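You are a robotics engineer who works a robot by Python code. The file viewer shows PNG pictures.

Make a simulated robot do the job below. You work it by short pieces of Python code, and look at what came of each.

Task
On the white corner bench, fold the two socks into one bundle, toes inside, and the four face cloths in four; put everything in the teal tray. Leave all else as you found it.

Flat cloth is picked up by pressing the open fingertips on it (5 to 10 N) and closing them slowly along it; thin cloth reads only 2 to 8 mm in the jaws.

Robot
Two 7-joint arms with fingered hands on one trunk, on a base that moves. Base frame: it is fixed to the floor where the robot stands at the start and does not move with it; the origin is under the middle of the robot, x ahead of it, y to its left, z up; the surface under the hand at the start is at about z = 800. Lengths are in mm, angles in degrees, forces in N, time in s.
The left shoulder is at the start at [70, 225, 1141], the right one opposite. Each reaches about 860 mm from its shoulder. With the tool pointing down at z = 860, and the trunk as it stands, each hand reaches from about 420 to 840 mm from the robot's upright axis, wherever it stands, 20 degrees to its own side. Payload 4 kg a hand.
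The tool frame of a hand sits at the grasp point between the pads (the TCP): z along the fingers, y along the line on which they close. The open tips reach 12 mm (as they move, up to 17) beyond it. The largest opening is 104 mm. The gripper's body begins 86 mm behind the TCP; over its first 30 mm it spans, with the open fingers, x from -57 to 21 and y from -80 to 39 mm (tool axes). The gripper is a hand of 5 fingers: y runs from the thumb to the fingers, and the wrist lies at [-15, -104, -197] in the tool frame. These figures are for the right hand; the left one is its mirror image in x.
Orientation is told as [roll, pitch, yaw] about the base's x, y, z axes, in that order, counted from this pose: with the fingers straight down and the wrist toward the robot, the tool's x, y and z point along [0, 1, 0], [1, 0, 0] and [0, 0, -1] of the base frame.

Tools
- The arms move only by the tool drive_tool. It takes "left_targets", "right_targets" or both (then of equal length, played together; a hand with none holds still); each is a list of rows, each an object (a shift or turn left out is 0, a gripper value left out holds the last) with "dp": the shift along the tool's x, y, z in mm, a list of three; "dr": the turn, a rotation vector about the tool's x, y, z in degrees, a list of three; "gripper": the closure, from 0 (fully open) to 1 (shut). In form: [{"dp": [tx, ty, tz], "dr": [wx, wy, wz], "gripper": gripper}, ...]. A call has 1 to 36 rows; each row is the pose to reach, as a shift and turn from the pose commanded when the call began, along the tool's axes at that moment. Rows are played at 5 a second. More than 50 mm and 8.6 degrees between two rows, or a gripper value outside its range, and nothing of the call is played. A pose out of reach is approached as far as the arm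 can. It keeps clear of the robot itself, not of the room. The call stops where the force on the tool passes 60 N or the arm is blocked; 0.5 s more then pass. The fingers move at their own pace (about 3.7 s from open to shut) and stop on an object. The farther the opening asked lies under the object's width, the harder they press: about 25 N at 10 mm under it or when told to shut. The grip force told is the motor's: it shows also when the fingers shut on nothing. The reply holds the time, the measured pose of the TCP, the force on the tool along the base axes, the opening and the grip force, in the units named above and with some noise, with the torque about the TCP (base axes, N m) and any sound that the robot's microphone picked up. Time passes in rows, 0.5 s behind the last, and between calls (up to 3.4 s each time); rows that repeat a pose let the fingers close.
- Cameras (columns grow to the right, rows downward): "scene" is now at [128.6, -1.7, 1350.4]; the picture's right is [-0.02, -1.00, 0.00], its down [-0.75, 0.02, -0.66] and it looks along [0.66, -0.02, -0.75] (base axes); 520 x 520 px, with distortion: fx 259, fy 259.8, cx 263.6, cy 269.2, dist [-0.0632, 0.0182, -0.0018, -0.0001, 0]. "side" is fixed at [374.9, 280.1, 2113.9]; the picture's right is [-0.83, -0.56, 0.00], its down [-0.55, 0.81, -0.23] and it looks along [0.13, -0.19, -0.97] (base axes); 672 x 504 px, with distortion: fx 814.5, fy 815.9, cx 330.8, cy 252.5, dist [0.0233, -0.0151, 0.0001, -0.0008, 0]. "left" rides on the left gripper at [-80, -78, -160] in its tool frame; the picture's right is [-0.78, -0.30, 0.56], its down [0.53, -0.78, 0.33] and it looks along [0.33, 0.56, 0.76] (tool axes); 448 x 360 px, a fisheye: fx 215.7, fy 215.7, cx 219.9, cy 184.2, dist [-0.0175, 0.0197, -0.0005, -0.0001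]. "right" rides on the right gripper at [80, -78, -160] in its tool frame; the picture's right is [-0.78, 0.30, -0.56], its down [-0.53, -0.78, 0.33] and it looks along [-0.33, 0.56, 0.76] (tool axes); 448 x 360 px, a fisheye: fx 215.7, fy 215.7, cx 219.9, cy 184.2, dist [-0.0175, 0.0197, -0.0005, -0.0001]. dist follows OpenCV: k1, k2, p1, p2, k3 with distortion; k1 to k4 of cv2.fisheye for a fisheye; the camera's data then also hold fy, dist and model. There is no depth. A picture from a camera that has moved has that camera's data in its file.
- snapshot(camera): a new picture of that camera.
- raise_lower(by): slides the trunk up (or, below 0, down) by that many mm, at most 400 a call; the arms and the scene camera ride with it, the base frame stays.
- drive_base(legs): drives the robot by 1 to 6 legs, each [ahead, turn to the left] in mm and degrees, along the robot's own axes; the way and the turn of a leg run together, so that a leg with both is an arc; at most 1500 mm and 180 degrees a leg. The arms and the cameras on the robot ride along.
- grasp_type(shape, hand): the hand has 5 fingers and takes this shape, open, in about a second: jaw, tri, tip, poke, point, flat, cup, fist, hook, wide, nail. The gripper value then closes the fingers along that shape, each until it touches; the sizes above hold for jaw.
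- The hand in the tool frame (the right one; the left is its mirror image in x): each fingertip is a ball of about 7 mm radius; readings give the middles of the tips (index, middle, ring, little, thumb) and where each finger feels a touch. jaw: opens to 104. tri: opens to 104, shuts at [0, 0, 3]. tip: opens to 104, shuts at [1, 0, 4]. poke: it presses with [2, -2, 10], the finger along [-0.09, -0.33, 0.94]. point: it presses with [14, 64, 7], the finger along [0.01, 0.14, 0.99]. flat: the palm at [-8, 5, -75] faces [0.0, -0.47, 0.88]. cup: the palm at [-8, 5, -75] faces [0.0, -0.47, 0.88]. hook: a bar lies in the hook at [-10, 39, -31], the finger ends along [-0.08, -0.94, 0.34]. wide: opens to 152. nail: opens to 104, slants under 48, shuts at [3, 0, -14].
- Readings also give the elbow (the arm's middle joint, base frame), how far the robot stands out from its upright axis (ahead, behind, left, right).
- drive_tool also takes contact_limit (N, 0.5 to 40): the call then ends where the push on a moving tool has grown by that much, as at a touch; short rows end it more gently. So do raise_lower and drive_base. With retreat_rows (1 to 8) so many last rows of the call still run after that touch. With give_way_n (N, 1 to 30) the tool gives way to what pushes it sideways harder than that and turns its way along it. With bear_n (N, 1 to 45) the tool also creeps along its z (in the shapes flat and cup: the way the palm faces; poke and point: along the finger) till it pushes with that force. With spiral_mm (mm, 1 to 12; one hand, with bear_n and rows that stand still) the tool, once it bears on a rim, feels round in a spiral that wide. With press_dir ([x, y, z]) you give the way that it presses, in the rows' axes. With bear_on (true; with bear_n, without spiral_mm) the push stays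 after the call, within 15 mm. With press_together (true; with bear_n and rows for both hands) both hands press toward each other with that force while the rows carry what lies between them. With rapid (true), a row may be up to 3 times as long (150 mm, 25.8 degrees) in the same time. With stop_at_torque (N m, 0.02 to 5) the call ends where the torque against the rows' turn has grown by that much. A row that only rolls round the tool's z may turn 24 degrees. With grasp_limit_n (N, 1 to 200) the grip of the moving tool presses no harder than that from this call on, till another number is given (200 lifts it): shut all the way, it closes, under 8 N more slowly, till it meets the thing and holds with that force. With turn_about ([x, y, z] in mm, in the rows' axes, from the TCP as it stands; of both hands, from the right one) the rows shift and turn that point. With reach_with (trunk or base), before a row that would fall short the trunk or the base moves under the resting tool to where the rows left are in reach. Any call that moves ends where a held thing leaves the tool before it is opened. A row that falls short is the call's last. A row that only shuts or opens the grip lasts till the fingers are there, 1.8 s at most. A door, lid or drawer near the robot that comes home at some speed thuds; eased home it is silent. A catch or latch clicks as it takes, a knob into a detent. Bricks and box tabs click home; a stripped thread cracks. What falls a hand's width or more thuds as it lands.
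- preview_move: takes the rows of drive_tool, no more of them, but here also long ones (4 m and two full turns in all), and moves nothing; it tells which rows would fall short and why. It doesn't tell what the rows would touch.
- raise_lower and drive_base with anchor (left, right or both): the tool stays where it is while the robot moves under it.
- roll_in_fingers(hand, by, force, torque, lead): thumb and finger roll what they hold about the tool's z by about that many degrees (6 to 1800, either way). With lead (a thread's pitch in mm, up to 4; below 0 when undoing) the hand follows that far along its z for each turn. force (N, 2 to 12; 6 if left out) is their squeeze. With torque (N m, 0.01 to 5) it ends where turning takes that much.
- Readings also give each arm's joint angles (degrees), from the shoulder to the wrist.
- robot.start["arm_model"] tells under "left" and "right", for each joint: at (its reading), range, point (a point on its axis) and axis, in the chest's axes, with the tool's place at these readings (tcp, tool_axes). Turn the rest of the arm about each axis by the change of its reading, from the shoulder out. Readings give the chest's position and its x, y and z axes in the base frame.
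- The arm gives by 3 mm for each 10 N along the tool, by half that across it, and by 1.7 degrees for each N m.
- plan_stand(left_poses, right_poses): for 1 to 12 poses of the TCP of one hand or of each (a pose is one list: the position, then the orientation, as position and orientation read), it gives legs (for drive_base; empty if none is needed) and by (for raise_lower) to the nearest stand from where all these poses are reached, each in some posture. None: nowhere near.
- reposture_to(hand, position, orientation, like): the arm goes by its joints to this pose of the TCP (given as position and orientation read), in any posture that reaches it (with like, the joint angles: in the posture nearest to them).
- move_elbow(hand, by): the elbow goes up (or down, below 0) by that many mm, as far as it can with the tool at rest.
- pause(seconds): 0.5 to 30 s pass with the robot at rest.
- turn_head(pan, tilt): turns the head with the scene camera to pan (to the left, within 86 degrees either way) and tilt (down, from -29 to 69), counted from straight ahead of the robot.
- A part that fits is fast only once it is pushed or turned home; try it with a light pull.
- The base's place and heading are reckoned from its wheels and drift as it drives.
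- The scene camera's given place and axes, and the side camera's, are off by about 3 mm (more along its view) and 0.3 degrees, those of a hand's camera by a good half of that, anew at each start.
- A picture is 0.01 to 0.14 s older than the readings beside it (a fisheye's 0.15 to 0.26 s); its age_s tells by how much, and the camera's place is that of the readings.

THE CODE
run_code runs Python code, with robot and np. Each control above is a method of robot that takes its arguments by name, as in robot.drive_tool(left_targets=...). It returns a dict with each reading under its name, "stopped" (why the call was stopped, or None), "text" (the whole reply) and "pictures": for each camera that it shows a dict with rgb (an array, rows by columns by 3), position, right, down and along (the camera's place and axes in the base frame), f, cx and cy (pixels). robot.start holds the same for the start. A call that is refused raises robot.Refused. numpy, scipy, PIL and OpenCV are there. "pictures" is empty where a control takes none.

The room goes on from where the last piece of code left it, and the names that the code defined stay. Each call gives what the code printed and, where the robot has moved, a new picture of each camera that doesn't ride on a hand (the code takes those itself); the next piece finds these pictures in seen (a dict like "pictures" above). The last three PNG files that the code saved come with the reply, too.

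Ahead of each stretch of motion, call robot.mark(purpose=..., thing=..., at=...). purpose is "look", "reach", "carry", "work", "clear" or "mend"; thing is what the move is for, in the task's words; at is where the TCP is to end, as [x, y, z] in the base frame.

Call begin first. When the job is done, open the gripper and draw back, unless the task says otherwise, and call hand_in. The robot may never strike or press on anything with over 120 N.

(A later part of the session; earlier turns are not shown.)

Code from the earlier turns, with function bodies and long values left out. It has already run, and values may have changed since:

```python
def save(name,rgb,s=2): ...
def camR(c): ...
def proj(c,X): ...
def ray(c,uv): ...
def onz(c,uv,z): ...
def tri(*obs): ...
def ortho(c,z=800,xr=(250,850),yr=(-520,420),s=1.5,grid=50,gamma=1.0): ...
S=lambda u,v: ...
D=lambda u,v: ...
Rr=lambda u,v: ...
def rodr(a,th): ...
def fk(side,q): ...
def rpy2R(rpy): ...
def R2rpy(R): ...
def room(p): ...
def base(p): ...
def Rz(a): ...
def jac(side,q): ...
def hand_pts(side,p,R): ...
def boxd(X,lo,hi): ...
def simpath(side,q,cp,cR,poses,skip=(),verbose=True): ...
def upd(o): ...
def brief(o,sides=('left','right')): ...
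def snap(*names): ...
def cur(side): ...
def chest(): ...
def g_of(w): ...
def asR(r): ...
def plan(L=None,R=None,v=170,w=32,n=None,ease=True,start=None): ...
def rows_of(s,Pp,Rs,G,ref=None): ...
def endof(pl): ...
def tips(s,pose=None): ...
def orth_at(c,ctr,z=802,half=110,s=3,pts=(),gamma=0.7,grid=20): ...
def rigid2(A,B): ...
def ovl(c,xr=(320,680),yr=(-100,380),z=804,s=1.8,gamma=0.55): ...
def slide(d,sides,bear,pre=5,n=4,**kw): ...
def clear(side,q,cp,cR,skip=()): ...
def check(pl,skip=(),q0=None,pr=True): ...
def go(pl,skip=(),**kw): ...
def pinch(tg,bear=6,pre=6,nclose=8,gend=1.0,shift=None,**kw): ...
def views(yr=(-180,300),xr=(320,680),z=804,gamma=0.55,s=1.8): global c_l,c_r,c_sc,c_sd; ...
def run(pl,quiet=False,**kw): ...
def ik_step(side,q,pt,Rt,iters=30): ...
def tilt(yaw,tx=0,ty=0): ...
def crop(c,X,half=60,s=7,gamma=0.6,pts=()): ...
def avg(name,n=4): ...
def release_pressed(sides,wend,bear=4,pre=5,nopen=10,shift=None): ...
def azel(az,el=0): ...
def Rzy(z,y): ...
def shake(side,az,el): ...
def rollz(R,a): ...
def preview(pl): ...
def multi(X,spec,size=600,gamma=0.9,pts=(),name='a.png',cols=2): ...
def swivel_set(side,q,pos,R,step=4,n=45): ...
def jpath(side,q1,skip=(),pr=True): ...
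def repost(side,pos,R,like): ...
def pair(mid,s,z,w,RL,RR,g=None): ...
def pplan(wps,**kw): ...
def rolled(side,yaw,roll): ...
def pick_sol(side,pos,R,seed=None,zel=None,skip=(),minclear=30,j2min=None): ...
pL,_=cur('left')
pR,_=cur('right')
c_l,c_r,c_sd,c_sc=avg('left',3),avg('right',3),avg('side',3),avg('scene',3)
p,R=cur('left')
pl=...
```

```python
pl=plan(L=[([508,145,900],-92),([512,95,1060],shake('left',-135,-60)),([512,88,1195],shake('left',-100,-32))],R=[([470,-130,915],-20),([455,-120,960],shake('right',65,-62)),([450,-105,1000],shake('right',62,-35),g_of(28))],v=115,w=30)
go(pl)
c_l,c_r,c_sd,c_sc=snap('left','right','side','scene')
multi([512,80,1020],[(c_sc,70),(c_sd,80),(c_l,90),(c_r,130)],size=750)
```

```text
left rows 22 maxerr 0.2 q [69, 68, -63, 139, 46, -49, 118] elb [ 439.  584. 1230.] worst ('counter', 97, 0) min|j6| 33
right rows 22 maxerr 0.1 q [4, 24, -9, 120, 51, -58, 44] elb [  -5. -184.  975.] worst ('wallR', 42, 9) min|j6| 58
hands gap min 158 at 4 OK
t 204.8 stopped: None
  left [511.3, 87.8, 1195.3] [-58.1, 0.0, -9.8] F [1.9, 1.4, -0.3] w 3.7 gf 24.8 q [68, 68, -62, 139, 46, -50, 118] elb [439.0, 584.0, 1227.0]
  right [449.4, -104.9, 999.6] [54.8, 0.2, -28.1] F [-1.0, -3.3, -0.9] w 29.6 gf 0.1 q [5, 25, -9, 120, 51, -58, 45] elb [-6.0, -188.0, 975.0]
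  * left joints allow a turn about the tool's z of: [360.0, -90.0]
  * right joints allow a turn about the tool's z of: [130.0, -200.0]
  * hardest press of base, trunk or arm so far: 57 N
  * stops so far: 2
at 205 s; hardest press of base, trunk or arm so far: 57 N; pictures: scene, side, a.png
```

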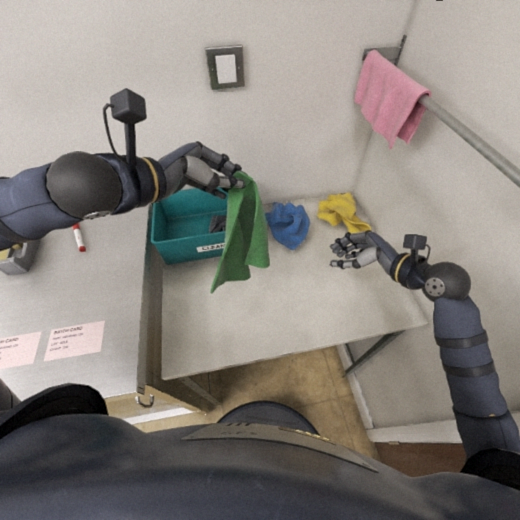

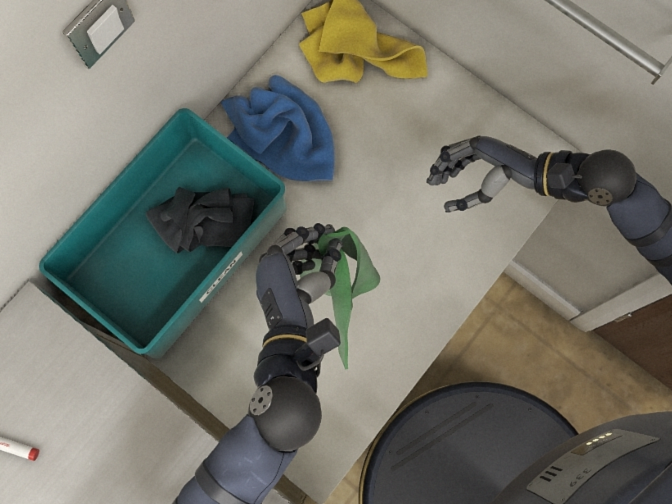

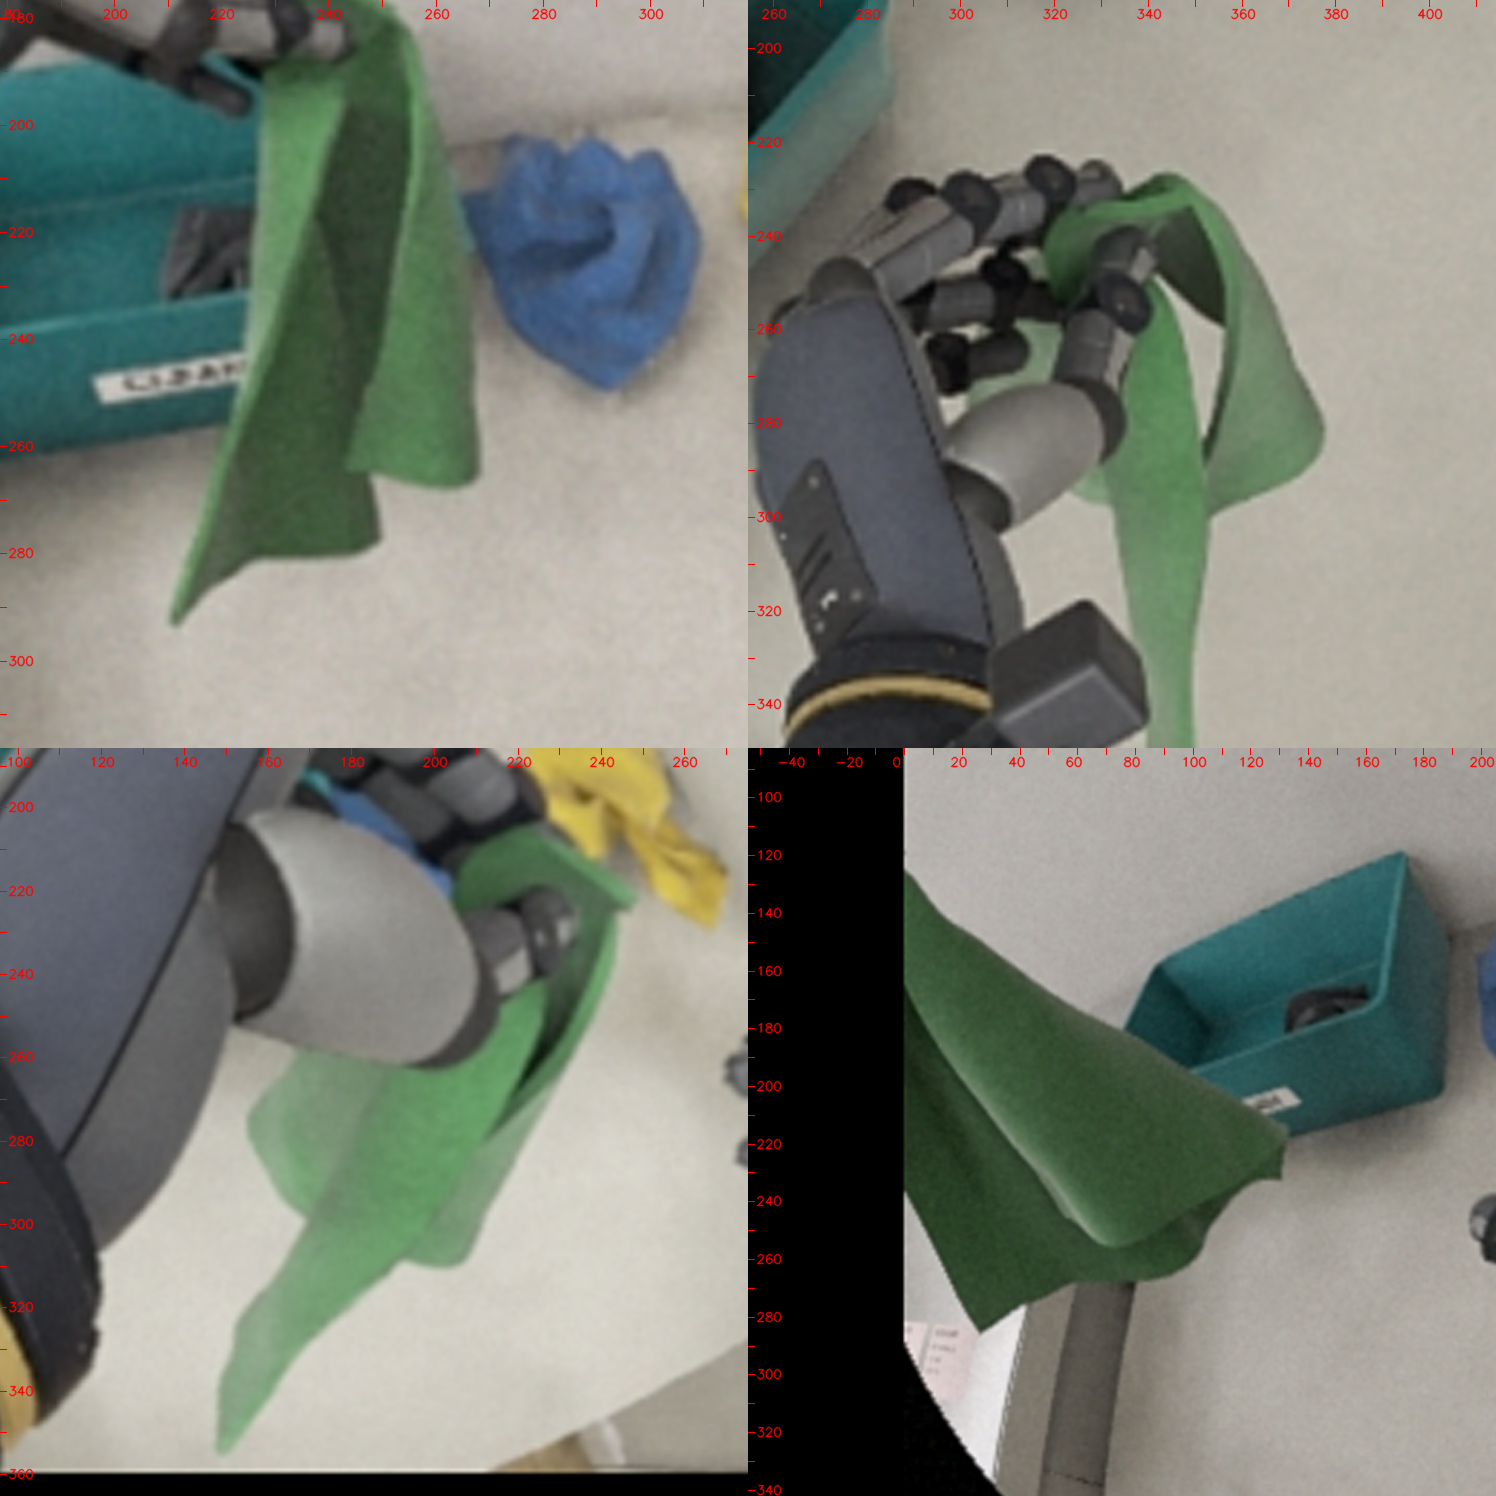

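```python
c_l,c_r,c_sd,c_sc=snap('left','right','side','scene')
multi([505,90,940],[(c_sc,45),(c_sd,65),(c_l,70),(c_r,80)],size=750,gamma=0.7)
```

```text
at 209 s; hardest press of base, trunk or arm so far: 57 N; pictures: a.png
```

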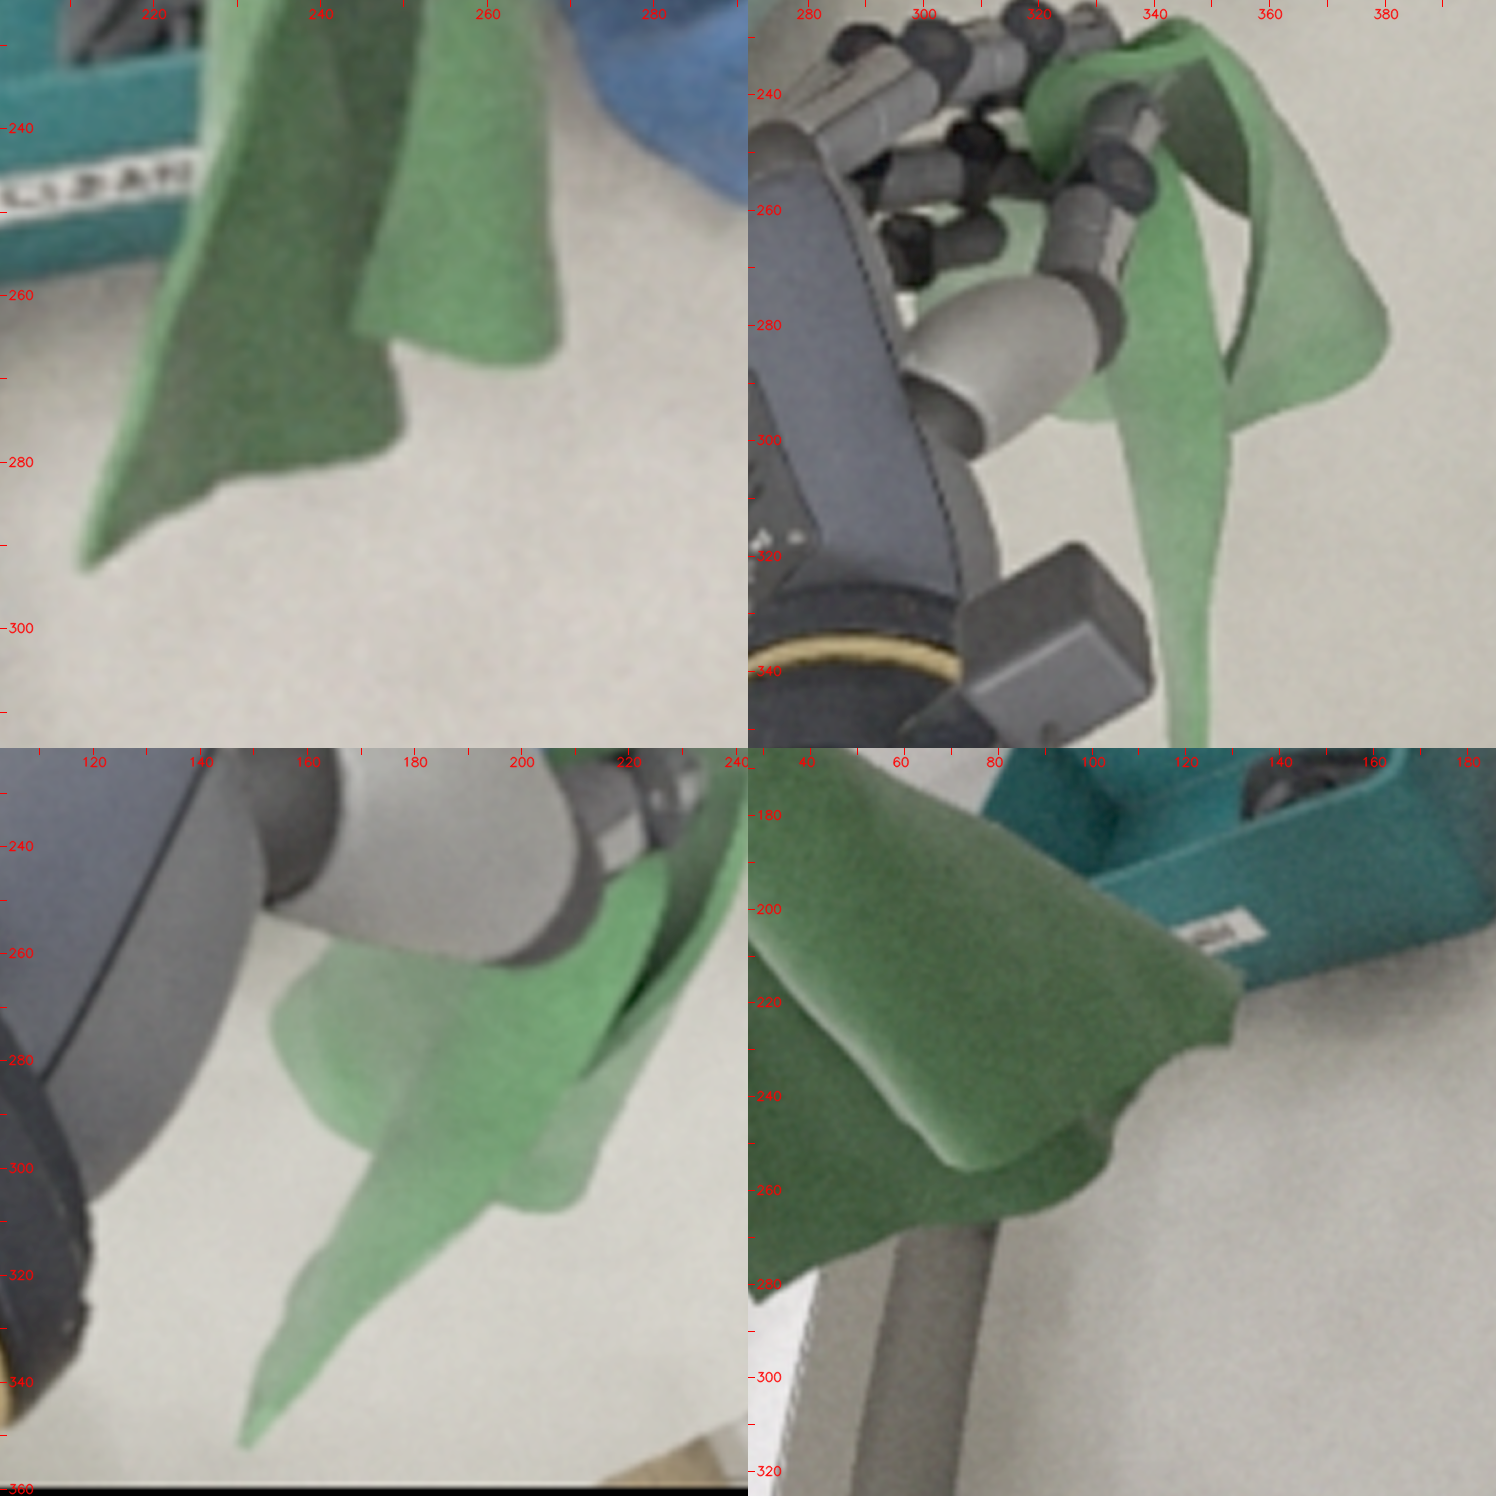

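```python
print('ear1',tri((c_sc,(212,293)),(c_l,(148.5,352)),(c_r,(28,284))))
print('ear2',tri((c_sc,(244,264)),(c_sd,(352,299))))
print('fold2',tri((c_sc,(264,268)),(c_sd,(379,286)),(c_r,(72,255))))
print('fold1',tri((c_sc,(249,277)),(c_l,(208,308)),(c_r,(102,254))))
pL,_=cur('left')
for z in (920,905,890,875):
    X=onz(c_r,(129.5,229),z); print(z,X.round(),round(np.linalg.norm(X-pL)),proj(c_sd,X).round(),proj(c_l,X).round(),proj(c_sc,X).round())
```

```text
ear1 (array([ 421.5,  180.3, 1014.3]), [0.4, 0.6, 0.6])
ear2 (array([ 469.9,  100.9, 1018.7]), [0.2, 0.3])
fold2 (array([ 447.6,   64.5, 1019.8]), [0.6, 1.3, 1.3])
fold1 (array([460.7,  70.9, 977.6]), [10.4, 10.8, 9.1])
920 [542.  63. 920.] 278 [324. 263.] [176. 273.] [254. 261.]
905 [555.  76. 905.] 294 [313. 268.] [167. 272.] [248. 261.]
890 [568.  89. 890.] 310 [301. 272.] [158. 270.] [243. 262.]
875 [581. 102. 875.] 328 [290. 276.] [150. 268.] [238. 262.]
at 209 s; hardest press of base, trunk or arm so far: 57 N; pictures: none, as the robot has not moved
```

```python
ear=np.array([421.5,180.3,1014.3])-pL
for dth,P1 in ((60,[540,70,1195]),(75,[545,80,1195]),(90,[550,90,1195])):
    e1=np.array(P1)+Rz(dth)@ear; az=-45+dth; Rr2=shake('right',az,-25); G=e1+azel(az)*14+[0,0,16]
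    pl=plan(L=[(P1,shake('left',-100+dth,-32))],R=[(G-Rr2[:,2]*70,Rr2)],v=100,w=25); print(dth,e1.round()); q=check(pl)
    check(plan(R=[(G,)],L=[(P1,)],start=endof(pl)),q0=q)
```

```text
60 [ 415.   38. 1014.]
left rows 14 maxerr 58.5 q [93, 33, -90, 126, 32, -115, 172] elb [ 522.  396. 1289.] worst ('counter', 207, 8) min|j6| 52
right rows 14 maxerr 5.0 q [-13, 8, -58, 143, -60, -77, 114] elb [-60. -45. 950.] worst ('wallR', 70, 0) min|j6| 58
hands gap min 62 at 13 NOT OK
left rows 4 maxerr 58.5 q [93, 33, -90, 126, 32, -115, 172] elb [ 522.  396. 1289.] worst ('wallB', 259, 0) min|j6| 115
right rows 4 maxerr 0.0 q [2, 8, -61, 130, -53, -82, 124] elb [ 18. -79. 944.] worst ('wallR', 174, 3) min|j6| 78
hands gap min 44 at 3 NOT OK
75 [ 432.   17. 1014.]
left rows 17 maxerr 128.5 q [95, 29, -91, 109, 33, -115, 172] elb [ 523.  378. 1297.] worst ('wallB', 190, 16) min|j6| 52
right rows 17 maxerr 13.7 q [-16, 8, -33, 144, -23, -59, 91] elb [-71. -47. 952.] worst ('wallR', 67, 0) min|j6| 58
hands gap min 62 at 16 NOT OK
left rows 4 maxerr 128.5 q [95, 29, -91, 109, 33, -115, 172] elb [ 523.  378. 1297.] worst ('wallB', 190, 0) min|j6| 115
right rows 4 maxerr 2.0 q [-6, 8, -41, 134, -30, -60, 102] elb [-22. -66. 945.] worst ('wallR', 185, 3) min|j6| 60
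hands gap min 44 at 3 NOT OK
90 [ 458.    0. 1014.]
left rows 20 maxerr 189.5 q [98, 13, -94, 78, 37, -115, 172] elb [ 512.  287. 1316.] worst ('wallB', 135, 19) min|j6| 52
right rows 20 maxerr 0.2 q [-8, 8, -14, 140, 18, -60, 66] elb [-32. -71. 946.] worst ('wallR', 66, 0) min|j6| 58
hands gap min 62 at 19 NOT OK
left rows 4 maxerr 189.5 q [98, 13, -94, 78, 37, -115, 172] elb [ 512.  287. 1316.] worst ('wallB', 135, 0) min|j6| 115
right rows 4 maxerr 0.0 q [-3, 8, -27, 130, 5, -53, 76] elb [ -4. -78. 944.] worst ('brk', 174, 0) min|j6| 53
hands gap min 44 at 3 NOT OK
at 209 s; hardest press of base, trunk or arm so far: 57 N; pictures: none, as the robot has not moved
```

```python
Dc=np.array([572,92,886.]); Rr2=shake('right',92,-8); G=Dc+[-3,0,20]; pre=G-Rr2[:,2]*75
pl=plan(R=[([520,-50,945],shake('right',78,-20)),(pre,Rr2,g_of(32))],v=110,w=28); q=check(pl); check(plan(R=[(G,)],start=endof(pl)),q0=q)
if preview(pl):
    robot.mark(purpose='reach',thing='green face cloth, lowest corner',at=G.tolist())
    go(pl)
    c_l,c_r,c_sd,c_sc=snap('left','right','side','scene')
    multi(Dc,[(c_sc,45),(c_sd,55),(c_l,55),(c_r,80)],size=700,gamma=0.7,pts=[Dc,*tips('right')])
```

```text
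right rows 11 maxerr 0.1 q [32, 5, -27, 52, 106, -61, -13] elb [ 175. -141. 1003.] worst ('trayF', 45, 10) min|j6| 51
hands gap min 254 at 10 OK
right rows 4 maxerr 0.1 q [31, 5, -42, 55, 116, -48, -15] elb [ 172. -134.  999.] worst ('trayF', 39, 1) min|j6| 48
hands gap min 206 at 3 OK
preview: every row is in reach
right rows 11 maxerr 0.1 q [32, 5, -27, 52, 106, -61, -13] elb [ 175. -141. 1003.] worst ('trayF', 45, 10) min|j6| 51
hands gap min 254 at 10 OK
t 211.5 stopped: None
  right [572.1, 18.9, 917.7] [82.3, -0.2, 2.2] F [-1.0, -4.0, -2.5] w 31.4 gf 0.0 q [31, 3, -21, 51, 101, -64, -13] elb [178.0, -128.0, 1001.0]
  * right joints allow a turn about the tool's z of: [100.0, -20.0]
  * hardest press of base, trunk or arm so far: 57 N
  * stops so far: 2
at 212 s; hardest press of base, trunk or arm so far: 57 N; pictures: scene, side, a.png
```

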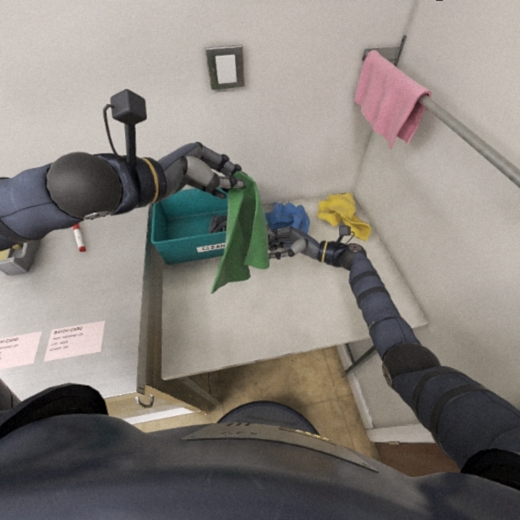

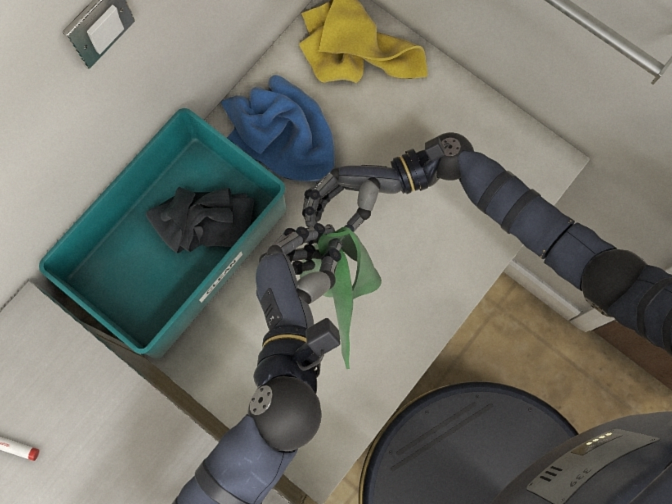

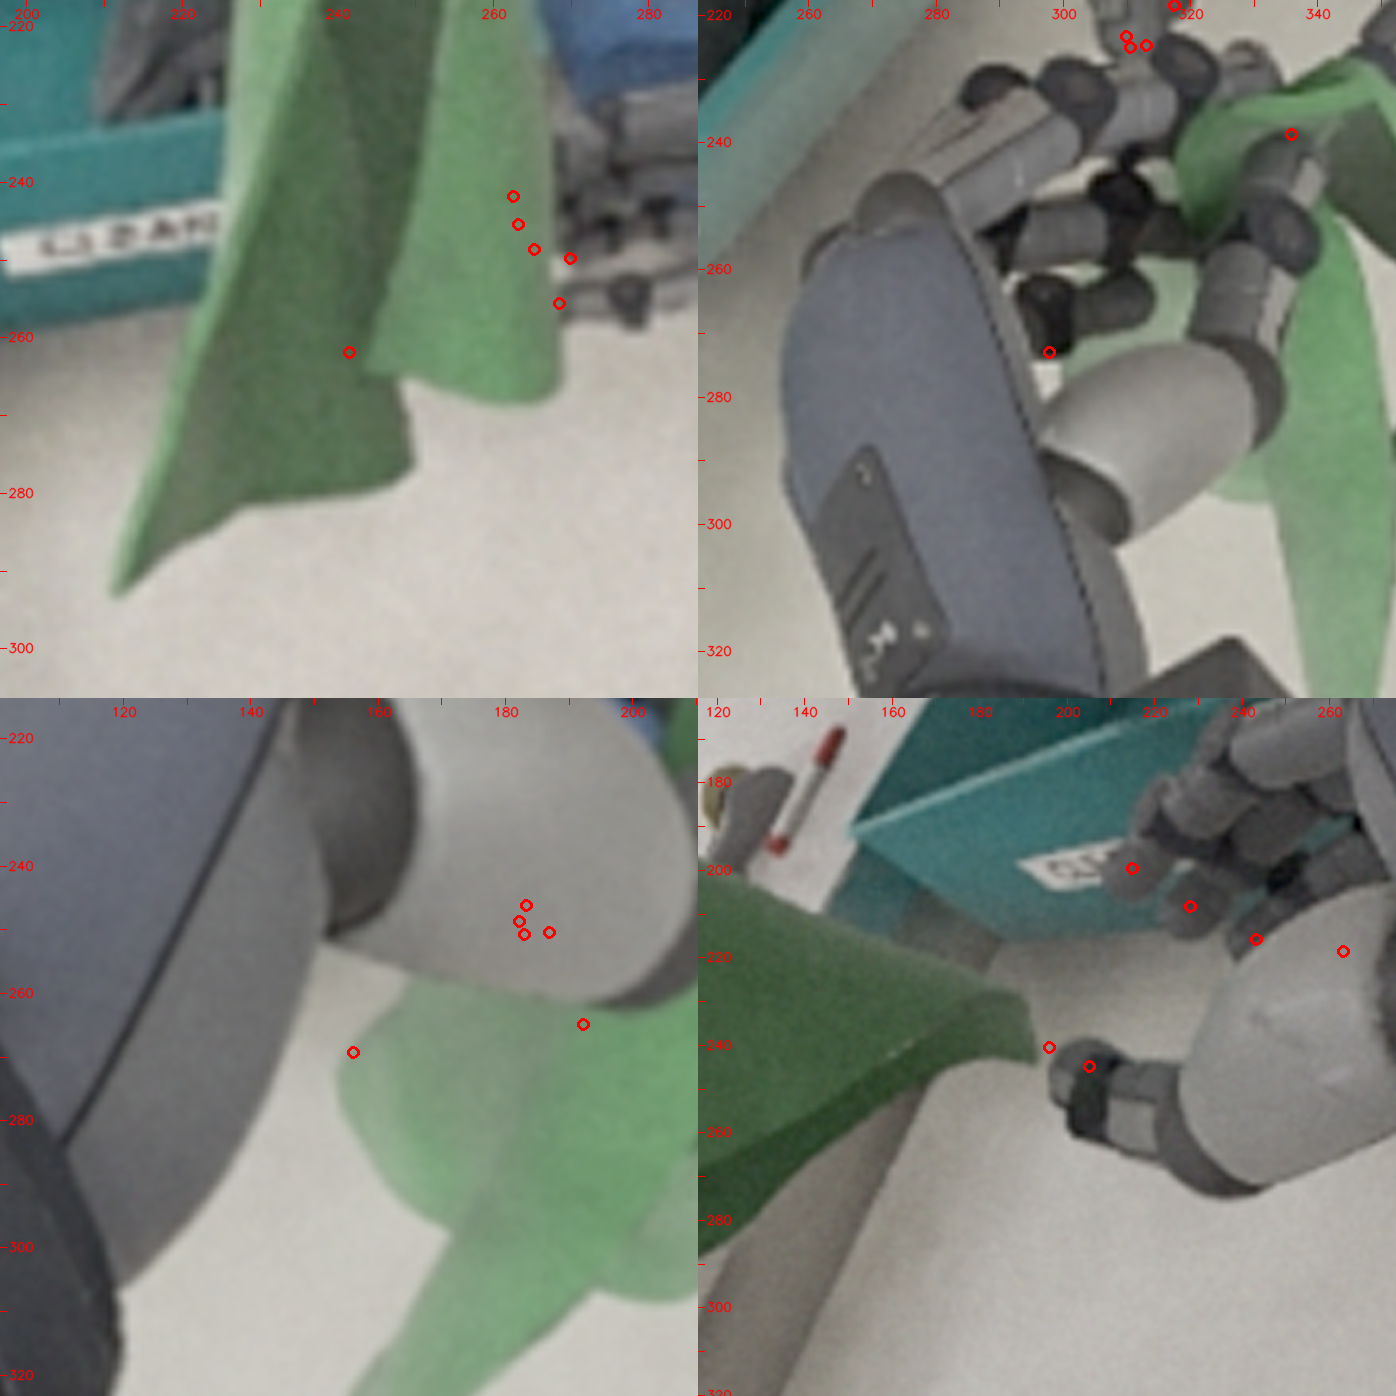

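```python
a0=np.array([542,63,920.]);a1=np.array([581,102,875.])
ts=np.linspace(0,1.4,141); E_=[np.linalg.norm(proj(c_r,a0+(a1-a0)*t)-(193,244)) for t in ts]; t=ts[np.argmin(E_)]; Dc=a0+(a1-a0)*t; print(Dc.round(1),min(E_))
print([ (z,onz(c_r,(186,228),z).round().tolist()) for z in (900,905,910,915)], [(z,onz(c_r,(160,242),z).round().tolist()) for z in (920,930,940)])
```

```text
[565.8  86.8 892.6] 1.6314830554429471
[(900, [583.0, 103.0, 900.0]), (905, [579.0, 93.0, 905.0]), (910, [576.0, 83.0, 910.0]), (915, [572.0, 73.0, 915.0])] [(920, [552.0, 113.0, 920.0]), (930, [546.0, 88.0, 930.0]), (940, [541.0, 63.0, 940.0])]
at 212 s; hardest press of base, trunk or arm so far: 57 N; pictures: none, as the robot has not moved
```

```python
G=np.array([571,85,909.])
go(plan(R=[([570,50,908],shake('right',92,-6)),(G,shake('right',92,-6))],v=70))
c_r0=snap('right')[0]
p,R=cur('right'); go(plan(R=[(p,R,1.0)],n=7,ease=False))
c_l,c_r,c_sd,c_sc=snap('left','right','side','scene')
multi(Dc,[(c_r0,60),(c_r,60)],size=700,gamma=0.7)
```

```text
right rows 7 maxerr 0.2 q [32, 5, -41, 53, 119, -50, -16] elb [ 176. -134. 1002.] worst ('trayF', 40, 2) min|j6| 50
hands gap min 215 at 6 OK
t 213.5 stopped: None
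  right [571.5, 84.5, 908.7] [83.7, -0.2, 2.1] F [-0.7, -3.5, -0.4] w 31.4 gf 0.2 q [28, -1, -27, 53, 103, -56, -13] elb [173.0, -103.0, 991.0]
  * right joints allow a turn about the tool's z of: [110.0, -30.0]
  * hardest press of base, trunk or arm so far: 57 N
  * stops so far: 2
right rows 7 maxerr 0.0 q [29, 0, -29, 53, 106, -55, -14] elb [ 174. -108.  992.] worst ('trayF', 40, 0) min|j6| 55
hands gap min 215 at 0 OK
t 217.8 stopped: None
  right [571.4, 84.4, 908.4] [83.8, -0.1, 2.0] F [-0.7, -3.5, -0.3] w 5.9 gf 25.5 q [28, -1, -27, 53, 103, -56, -13] elb [173.0, -102.0, 990.0]
  * left_mean force: [1.74, 1.29, -0.23]
  * right_mean force: [-0.65, -3.47, -0.4]
  * right joints allow a turn about the tool's z of: [110.0, -30.0]
  * hardest press of base, trunk or arm so far: 57 N
  * stops so far: 2
at 218 s; hardest press of base, trunk or arm so far: 57 N; pictures: scene, side, a.png
```

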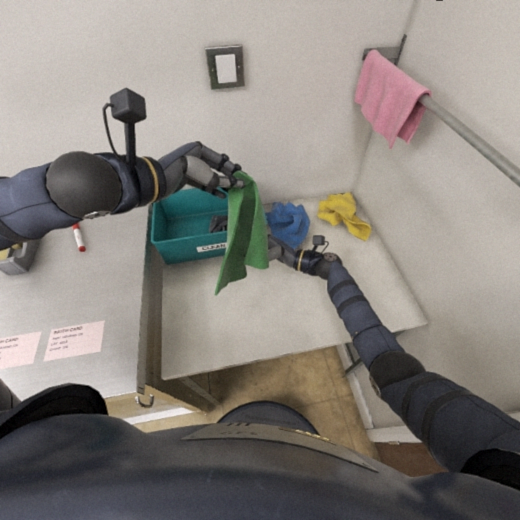

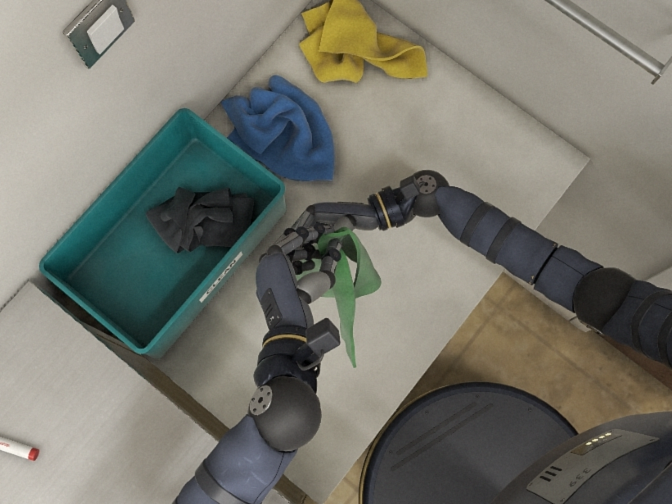

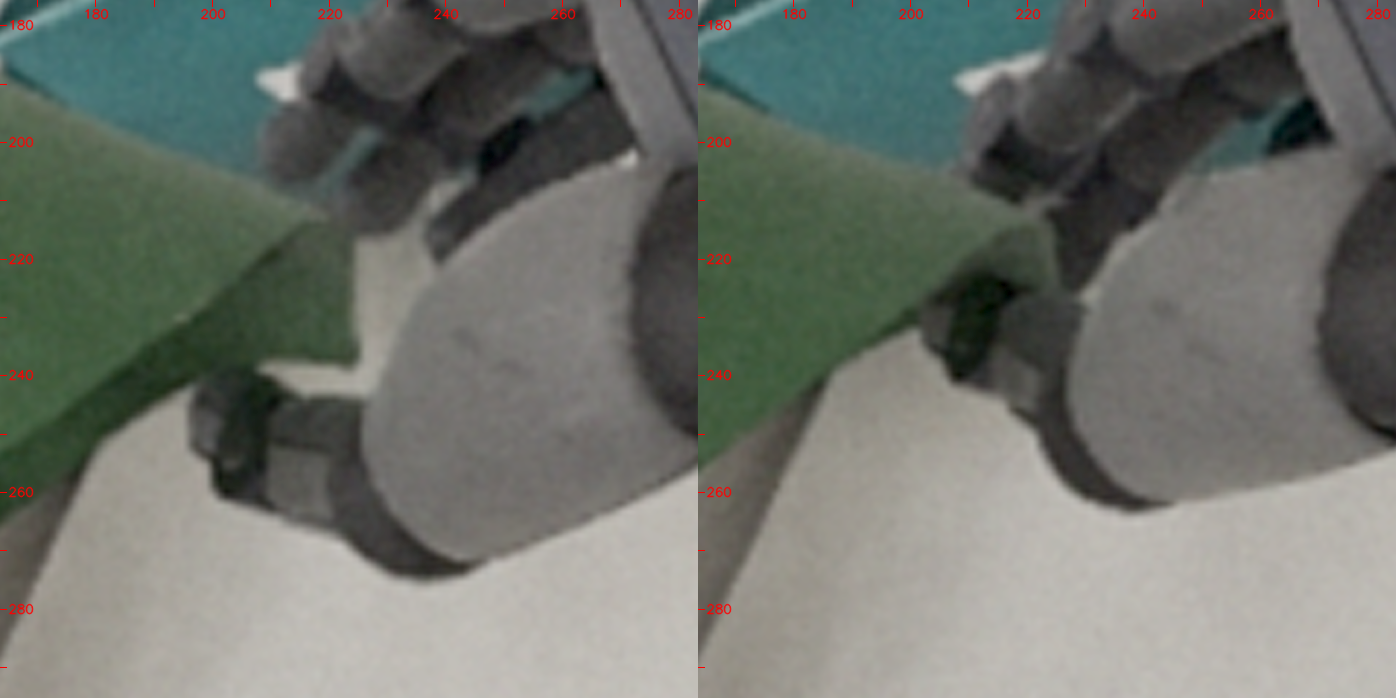

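```python
pl=plan(R=[([560,-20,960],shake('right',85,-25)),([545,-50,1070],shake('right',80,-45)),([548,10,1175],shake('right',75,-58))],
        L=[([520,175,1160],shake('left',-105,-35)),([520,215,1060],shake('left',-110,-38)),([520,170,960],shake('left',-112,-40))],v=110,w=30)
print(np.linalg.norm(pl['left'][0]-pl['right'][0],axis=1).round())
q=check(pl); preview(pl)
```

```text
[291. 289. 287. 286. 285. 283. 279. 272. 266. 264. 265. 267. 266. 265.
 264. 265. 267. 269.]
left rows 18 maxerr 0.1 q [38, 75, -72, 121, 35, -11, 92] elb [ 383.  627. 1196.] worst ('trayF', 101, 17) min|j6| 8
right rows 18 maxerr 0.1 q [63, 18, -44, 107, 51, -86, 67] elb [ 240. -242. 1140.] worst ('brk', -1, 17) min|j6| 50
hands gap min 221 at 0 NOT OK
preview: every row is in reach
at 219 s; hardest press of base, trunk or arm so far: 57 N; pictures: scene, side
```

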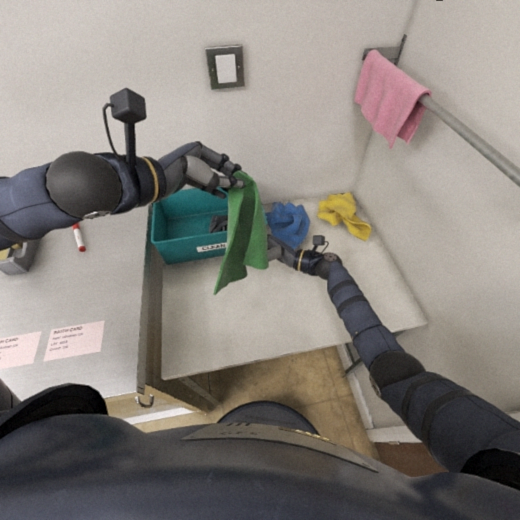

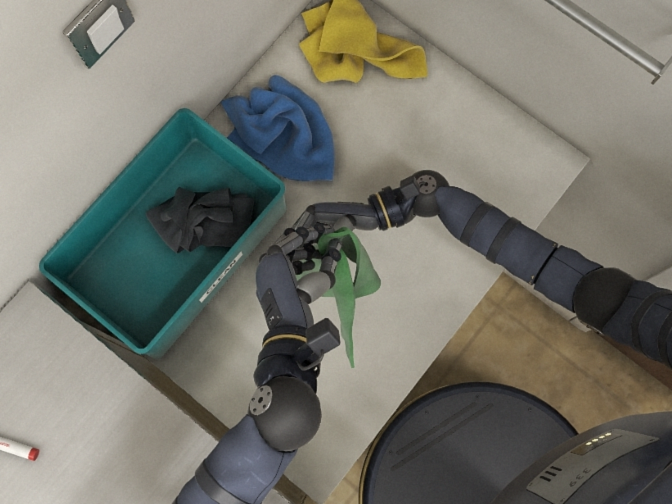

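```python
pl=plan(R=[([560,10,960],shake('right',82,-25)),([545,0,1070],shake('right',70,-45)),([548,65,1175],shake('right',60,-55))],
        L=[([520,200,1160],shake('left',-105,-38)),([520,260,1065],shake('left',-110,-48)),([520,205,960],shake('left',-112,-55))],v=110,w=30)
print(np.linalg.norm(pl['left'][0]-pl['right'][0],axis=1).round())
q=check(pl)
if q['ok'] and preview(pl):
    robot.mark(purpose='work',thing='green face cloth',at=[548,65,1175])
    go(pl)
    c_l,c_r,c_sd,c_sc=snap('left','right','side','scene')
    multi([535,120,1020],[(c_sc,75),(c_sd,100),(c_l,130),(c_r,130)],size=750)
```

```text
[291. 289. 286. 284. 283. 280. 275. 267. 261. 260. 261. 261. 259. 256.
 253. 253. 256. 258.]
left rows 18 maxerr 0.2 q [50, 80, -82, 128, 35, -25, 88] elb [ 380.  636. 1226.] worst ('counter', 106, 15) min|j6| 18
right rows 18 maxerr 0.2 q [58, 5, -46, 112, 29, -99, 84] elb [ 268. -175. 1112.] worst ('trayF', 41, 0) min|j6| 45
hands gap min 168 at 17 OK
preview: every row is in reach
left rows 18 maxerr 0.2 q [50, 80, -82, 128, 35, -25, 88] elb [ 380.  636. 1226.] worst ('counter', 106, 15) min|j6| 18
right rows 18 maxerr 0.2 q [58, 5, -46, 112, 29, -99, 84] elb [ 268. -175. 1112.] worst ('trayF', 41, 0) min|j6| 45
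hands gap min 168 at 17 OK
t 222.8 stopped: None
  left [520.8, 205.0, 961.2] [-35.0, -0.3, -21.9] F [2.7, 0.5, 2.6] w 3.3 gf 25.3 q [50, 80, -82, 128, 34, -25, 88] elb [380.0, 636.0, 1227.0]
  right [547.9, 66.1, 1174.5] [34.9, -0.1, -30.0] F [0.0, -1.2, -4.0] w 1.9 gf 24.4 q [64, 10, -52, 112, 35, -94, 91] elb [268.0, -204.0, 1142.0]
  * left joints allow a turn about the tool's z of: [10.0, -120.0]
  * right joints allow a turn about the tool's z of: [90.0, -240.0]
  * hardest press of base, trunk or arm so far: 57 N
  * stops so far: 2
at 223 s; hardest press of base, trunk or arm so far: 57 N; pictures: scene, side, a.png
```

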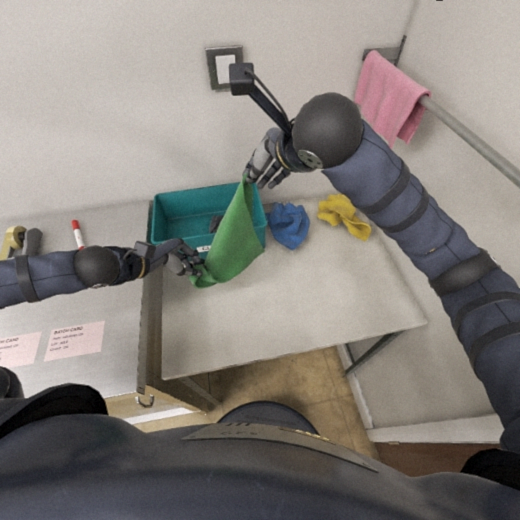

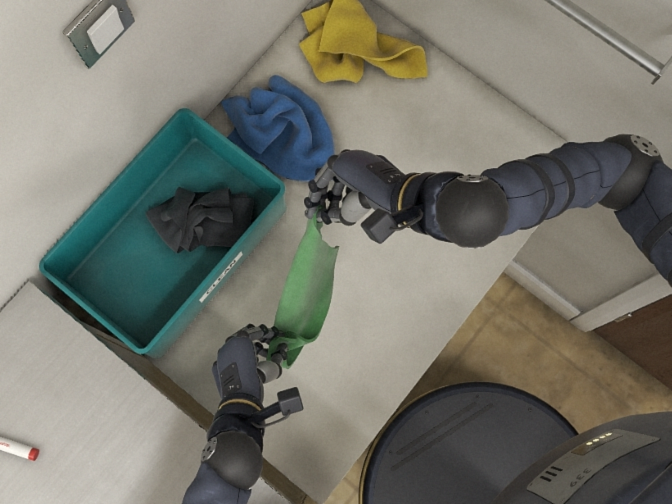

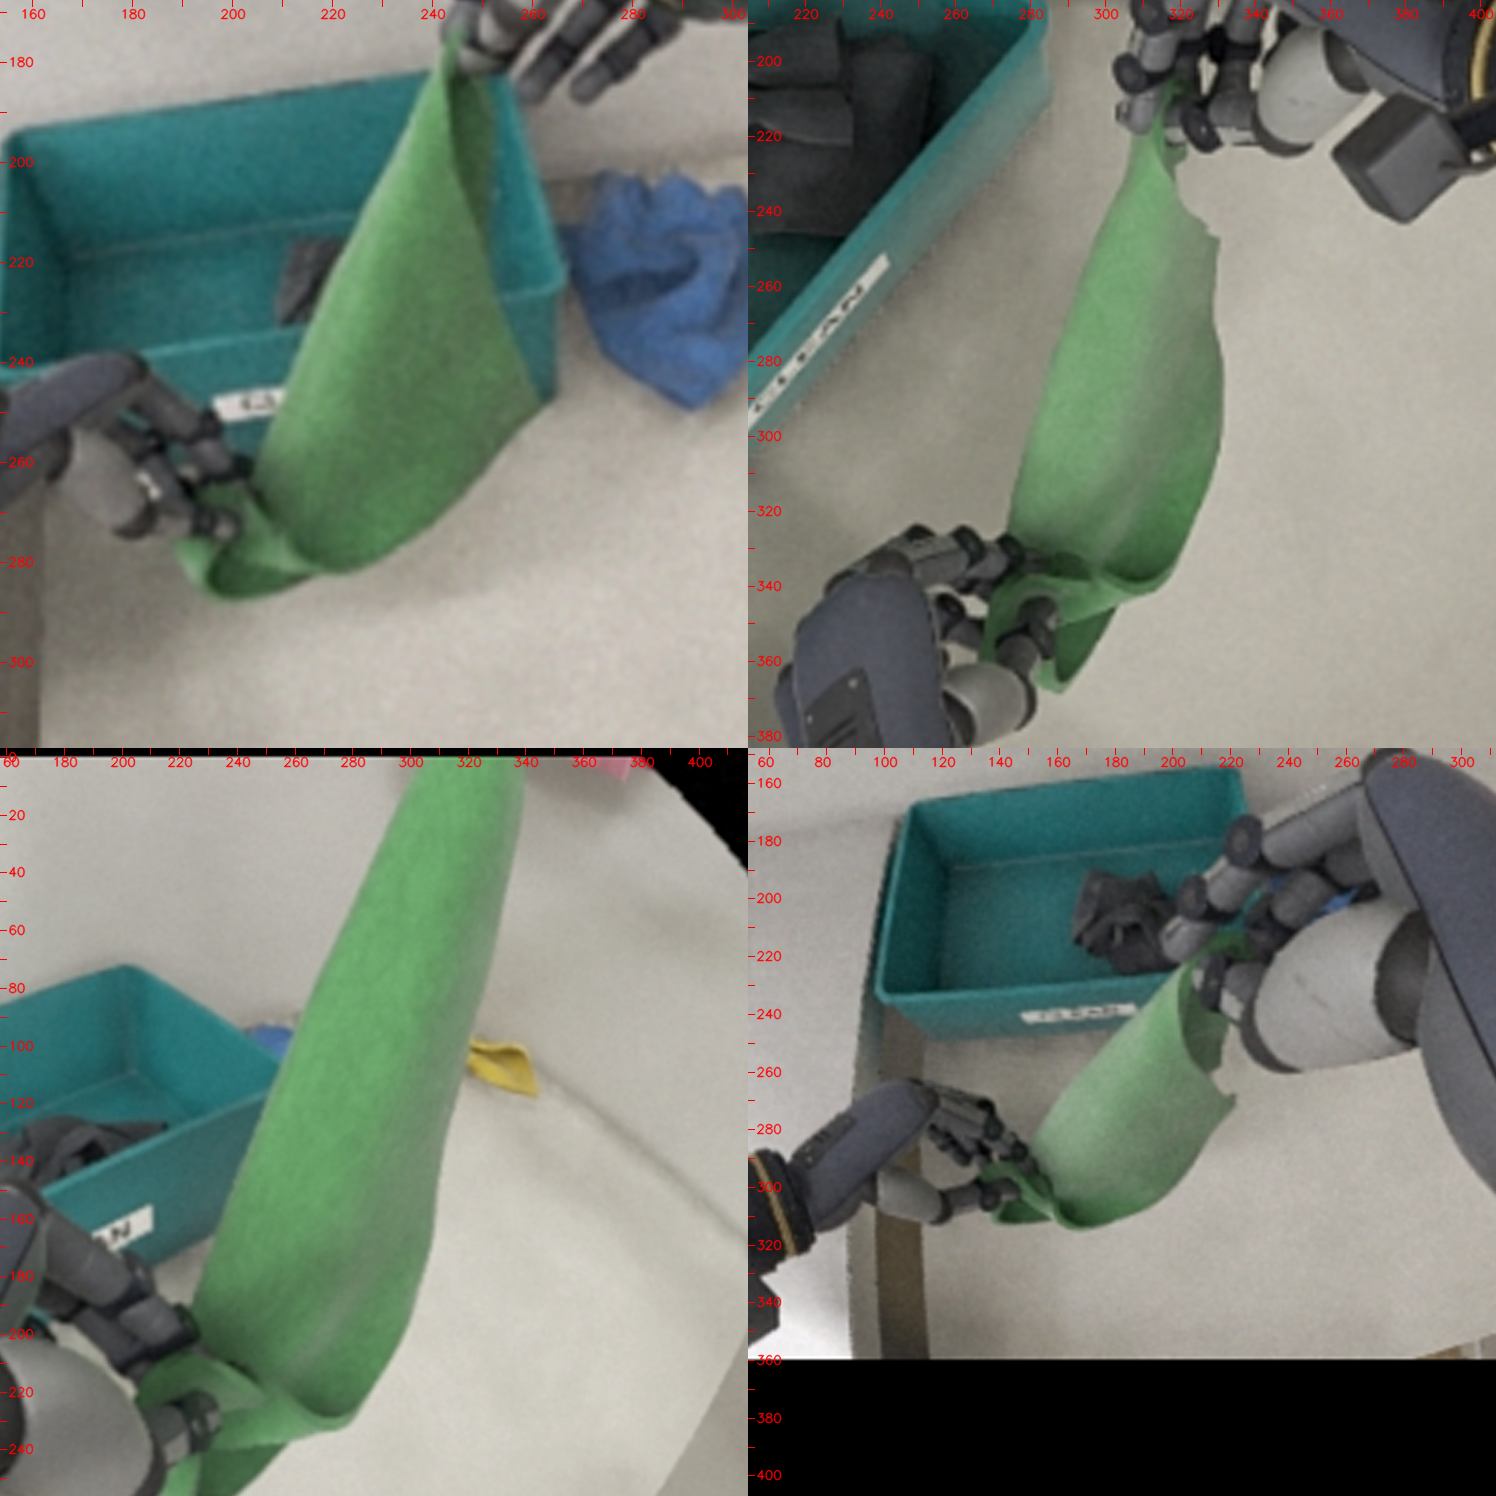

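```python
robot.mark(purpose='clear',thing='green face cloth',at=[500,235,985])
go(plan(L=[([520,185,950],None,g_of(8)),([520,190,955],None,g_of(26)),([500,235,990],shake('left',-108,-50),g_of(28))],v=90))
c_l,c_r,c_sd,c_sc=snap('left','right','side','scene')
multi([540,80,1000],[(c_sc,75),(c_sd,80),(c_l,130),(c_r,90)],size=750)
```

```text
left rows 9 maxerr 0.2 q [47, 90, -80, 134, 28, -19, 99] elb [ 343.  662. 1263.] worst ('trayF', 103, 1) min|j6| 19
hands gap min 152 at 2 OK
t 225.7 stopped: None
  left [500.0, 235.4, 988.9] [-39.8, -0.2, -18.0] F [2.3, 0.9, -0.6] w 27.4 gf 0.1 q [46, 90, -79, 134, 27, -19, 100] elb [343.0, 661.0, 1263.0]
  * left joints allow a turn about the tool's z of: [10.0, -120.0]
  * hardest press of base, trunk or arm so far: 57 N
  * stops so far: 2
at 226 s; hardest press of base, trunk or arm so far: 57 N; pictures: scene, side, a.png
```

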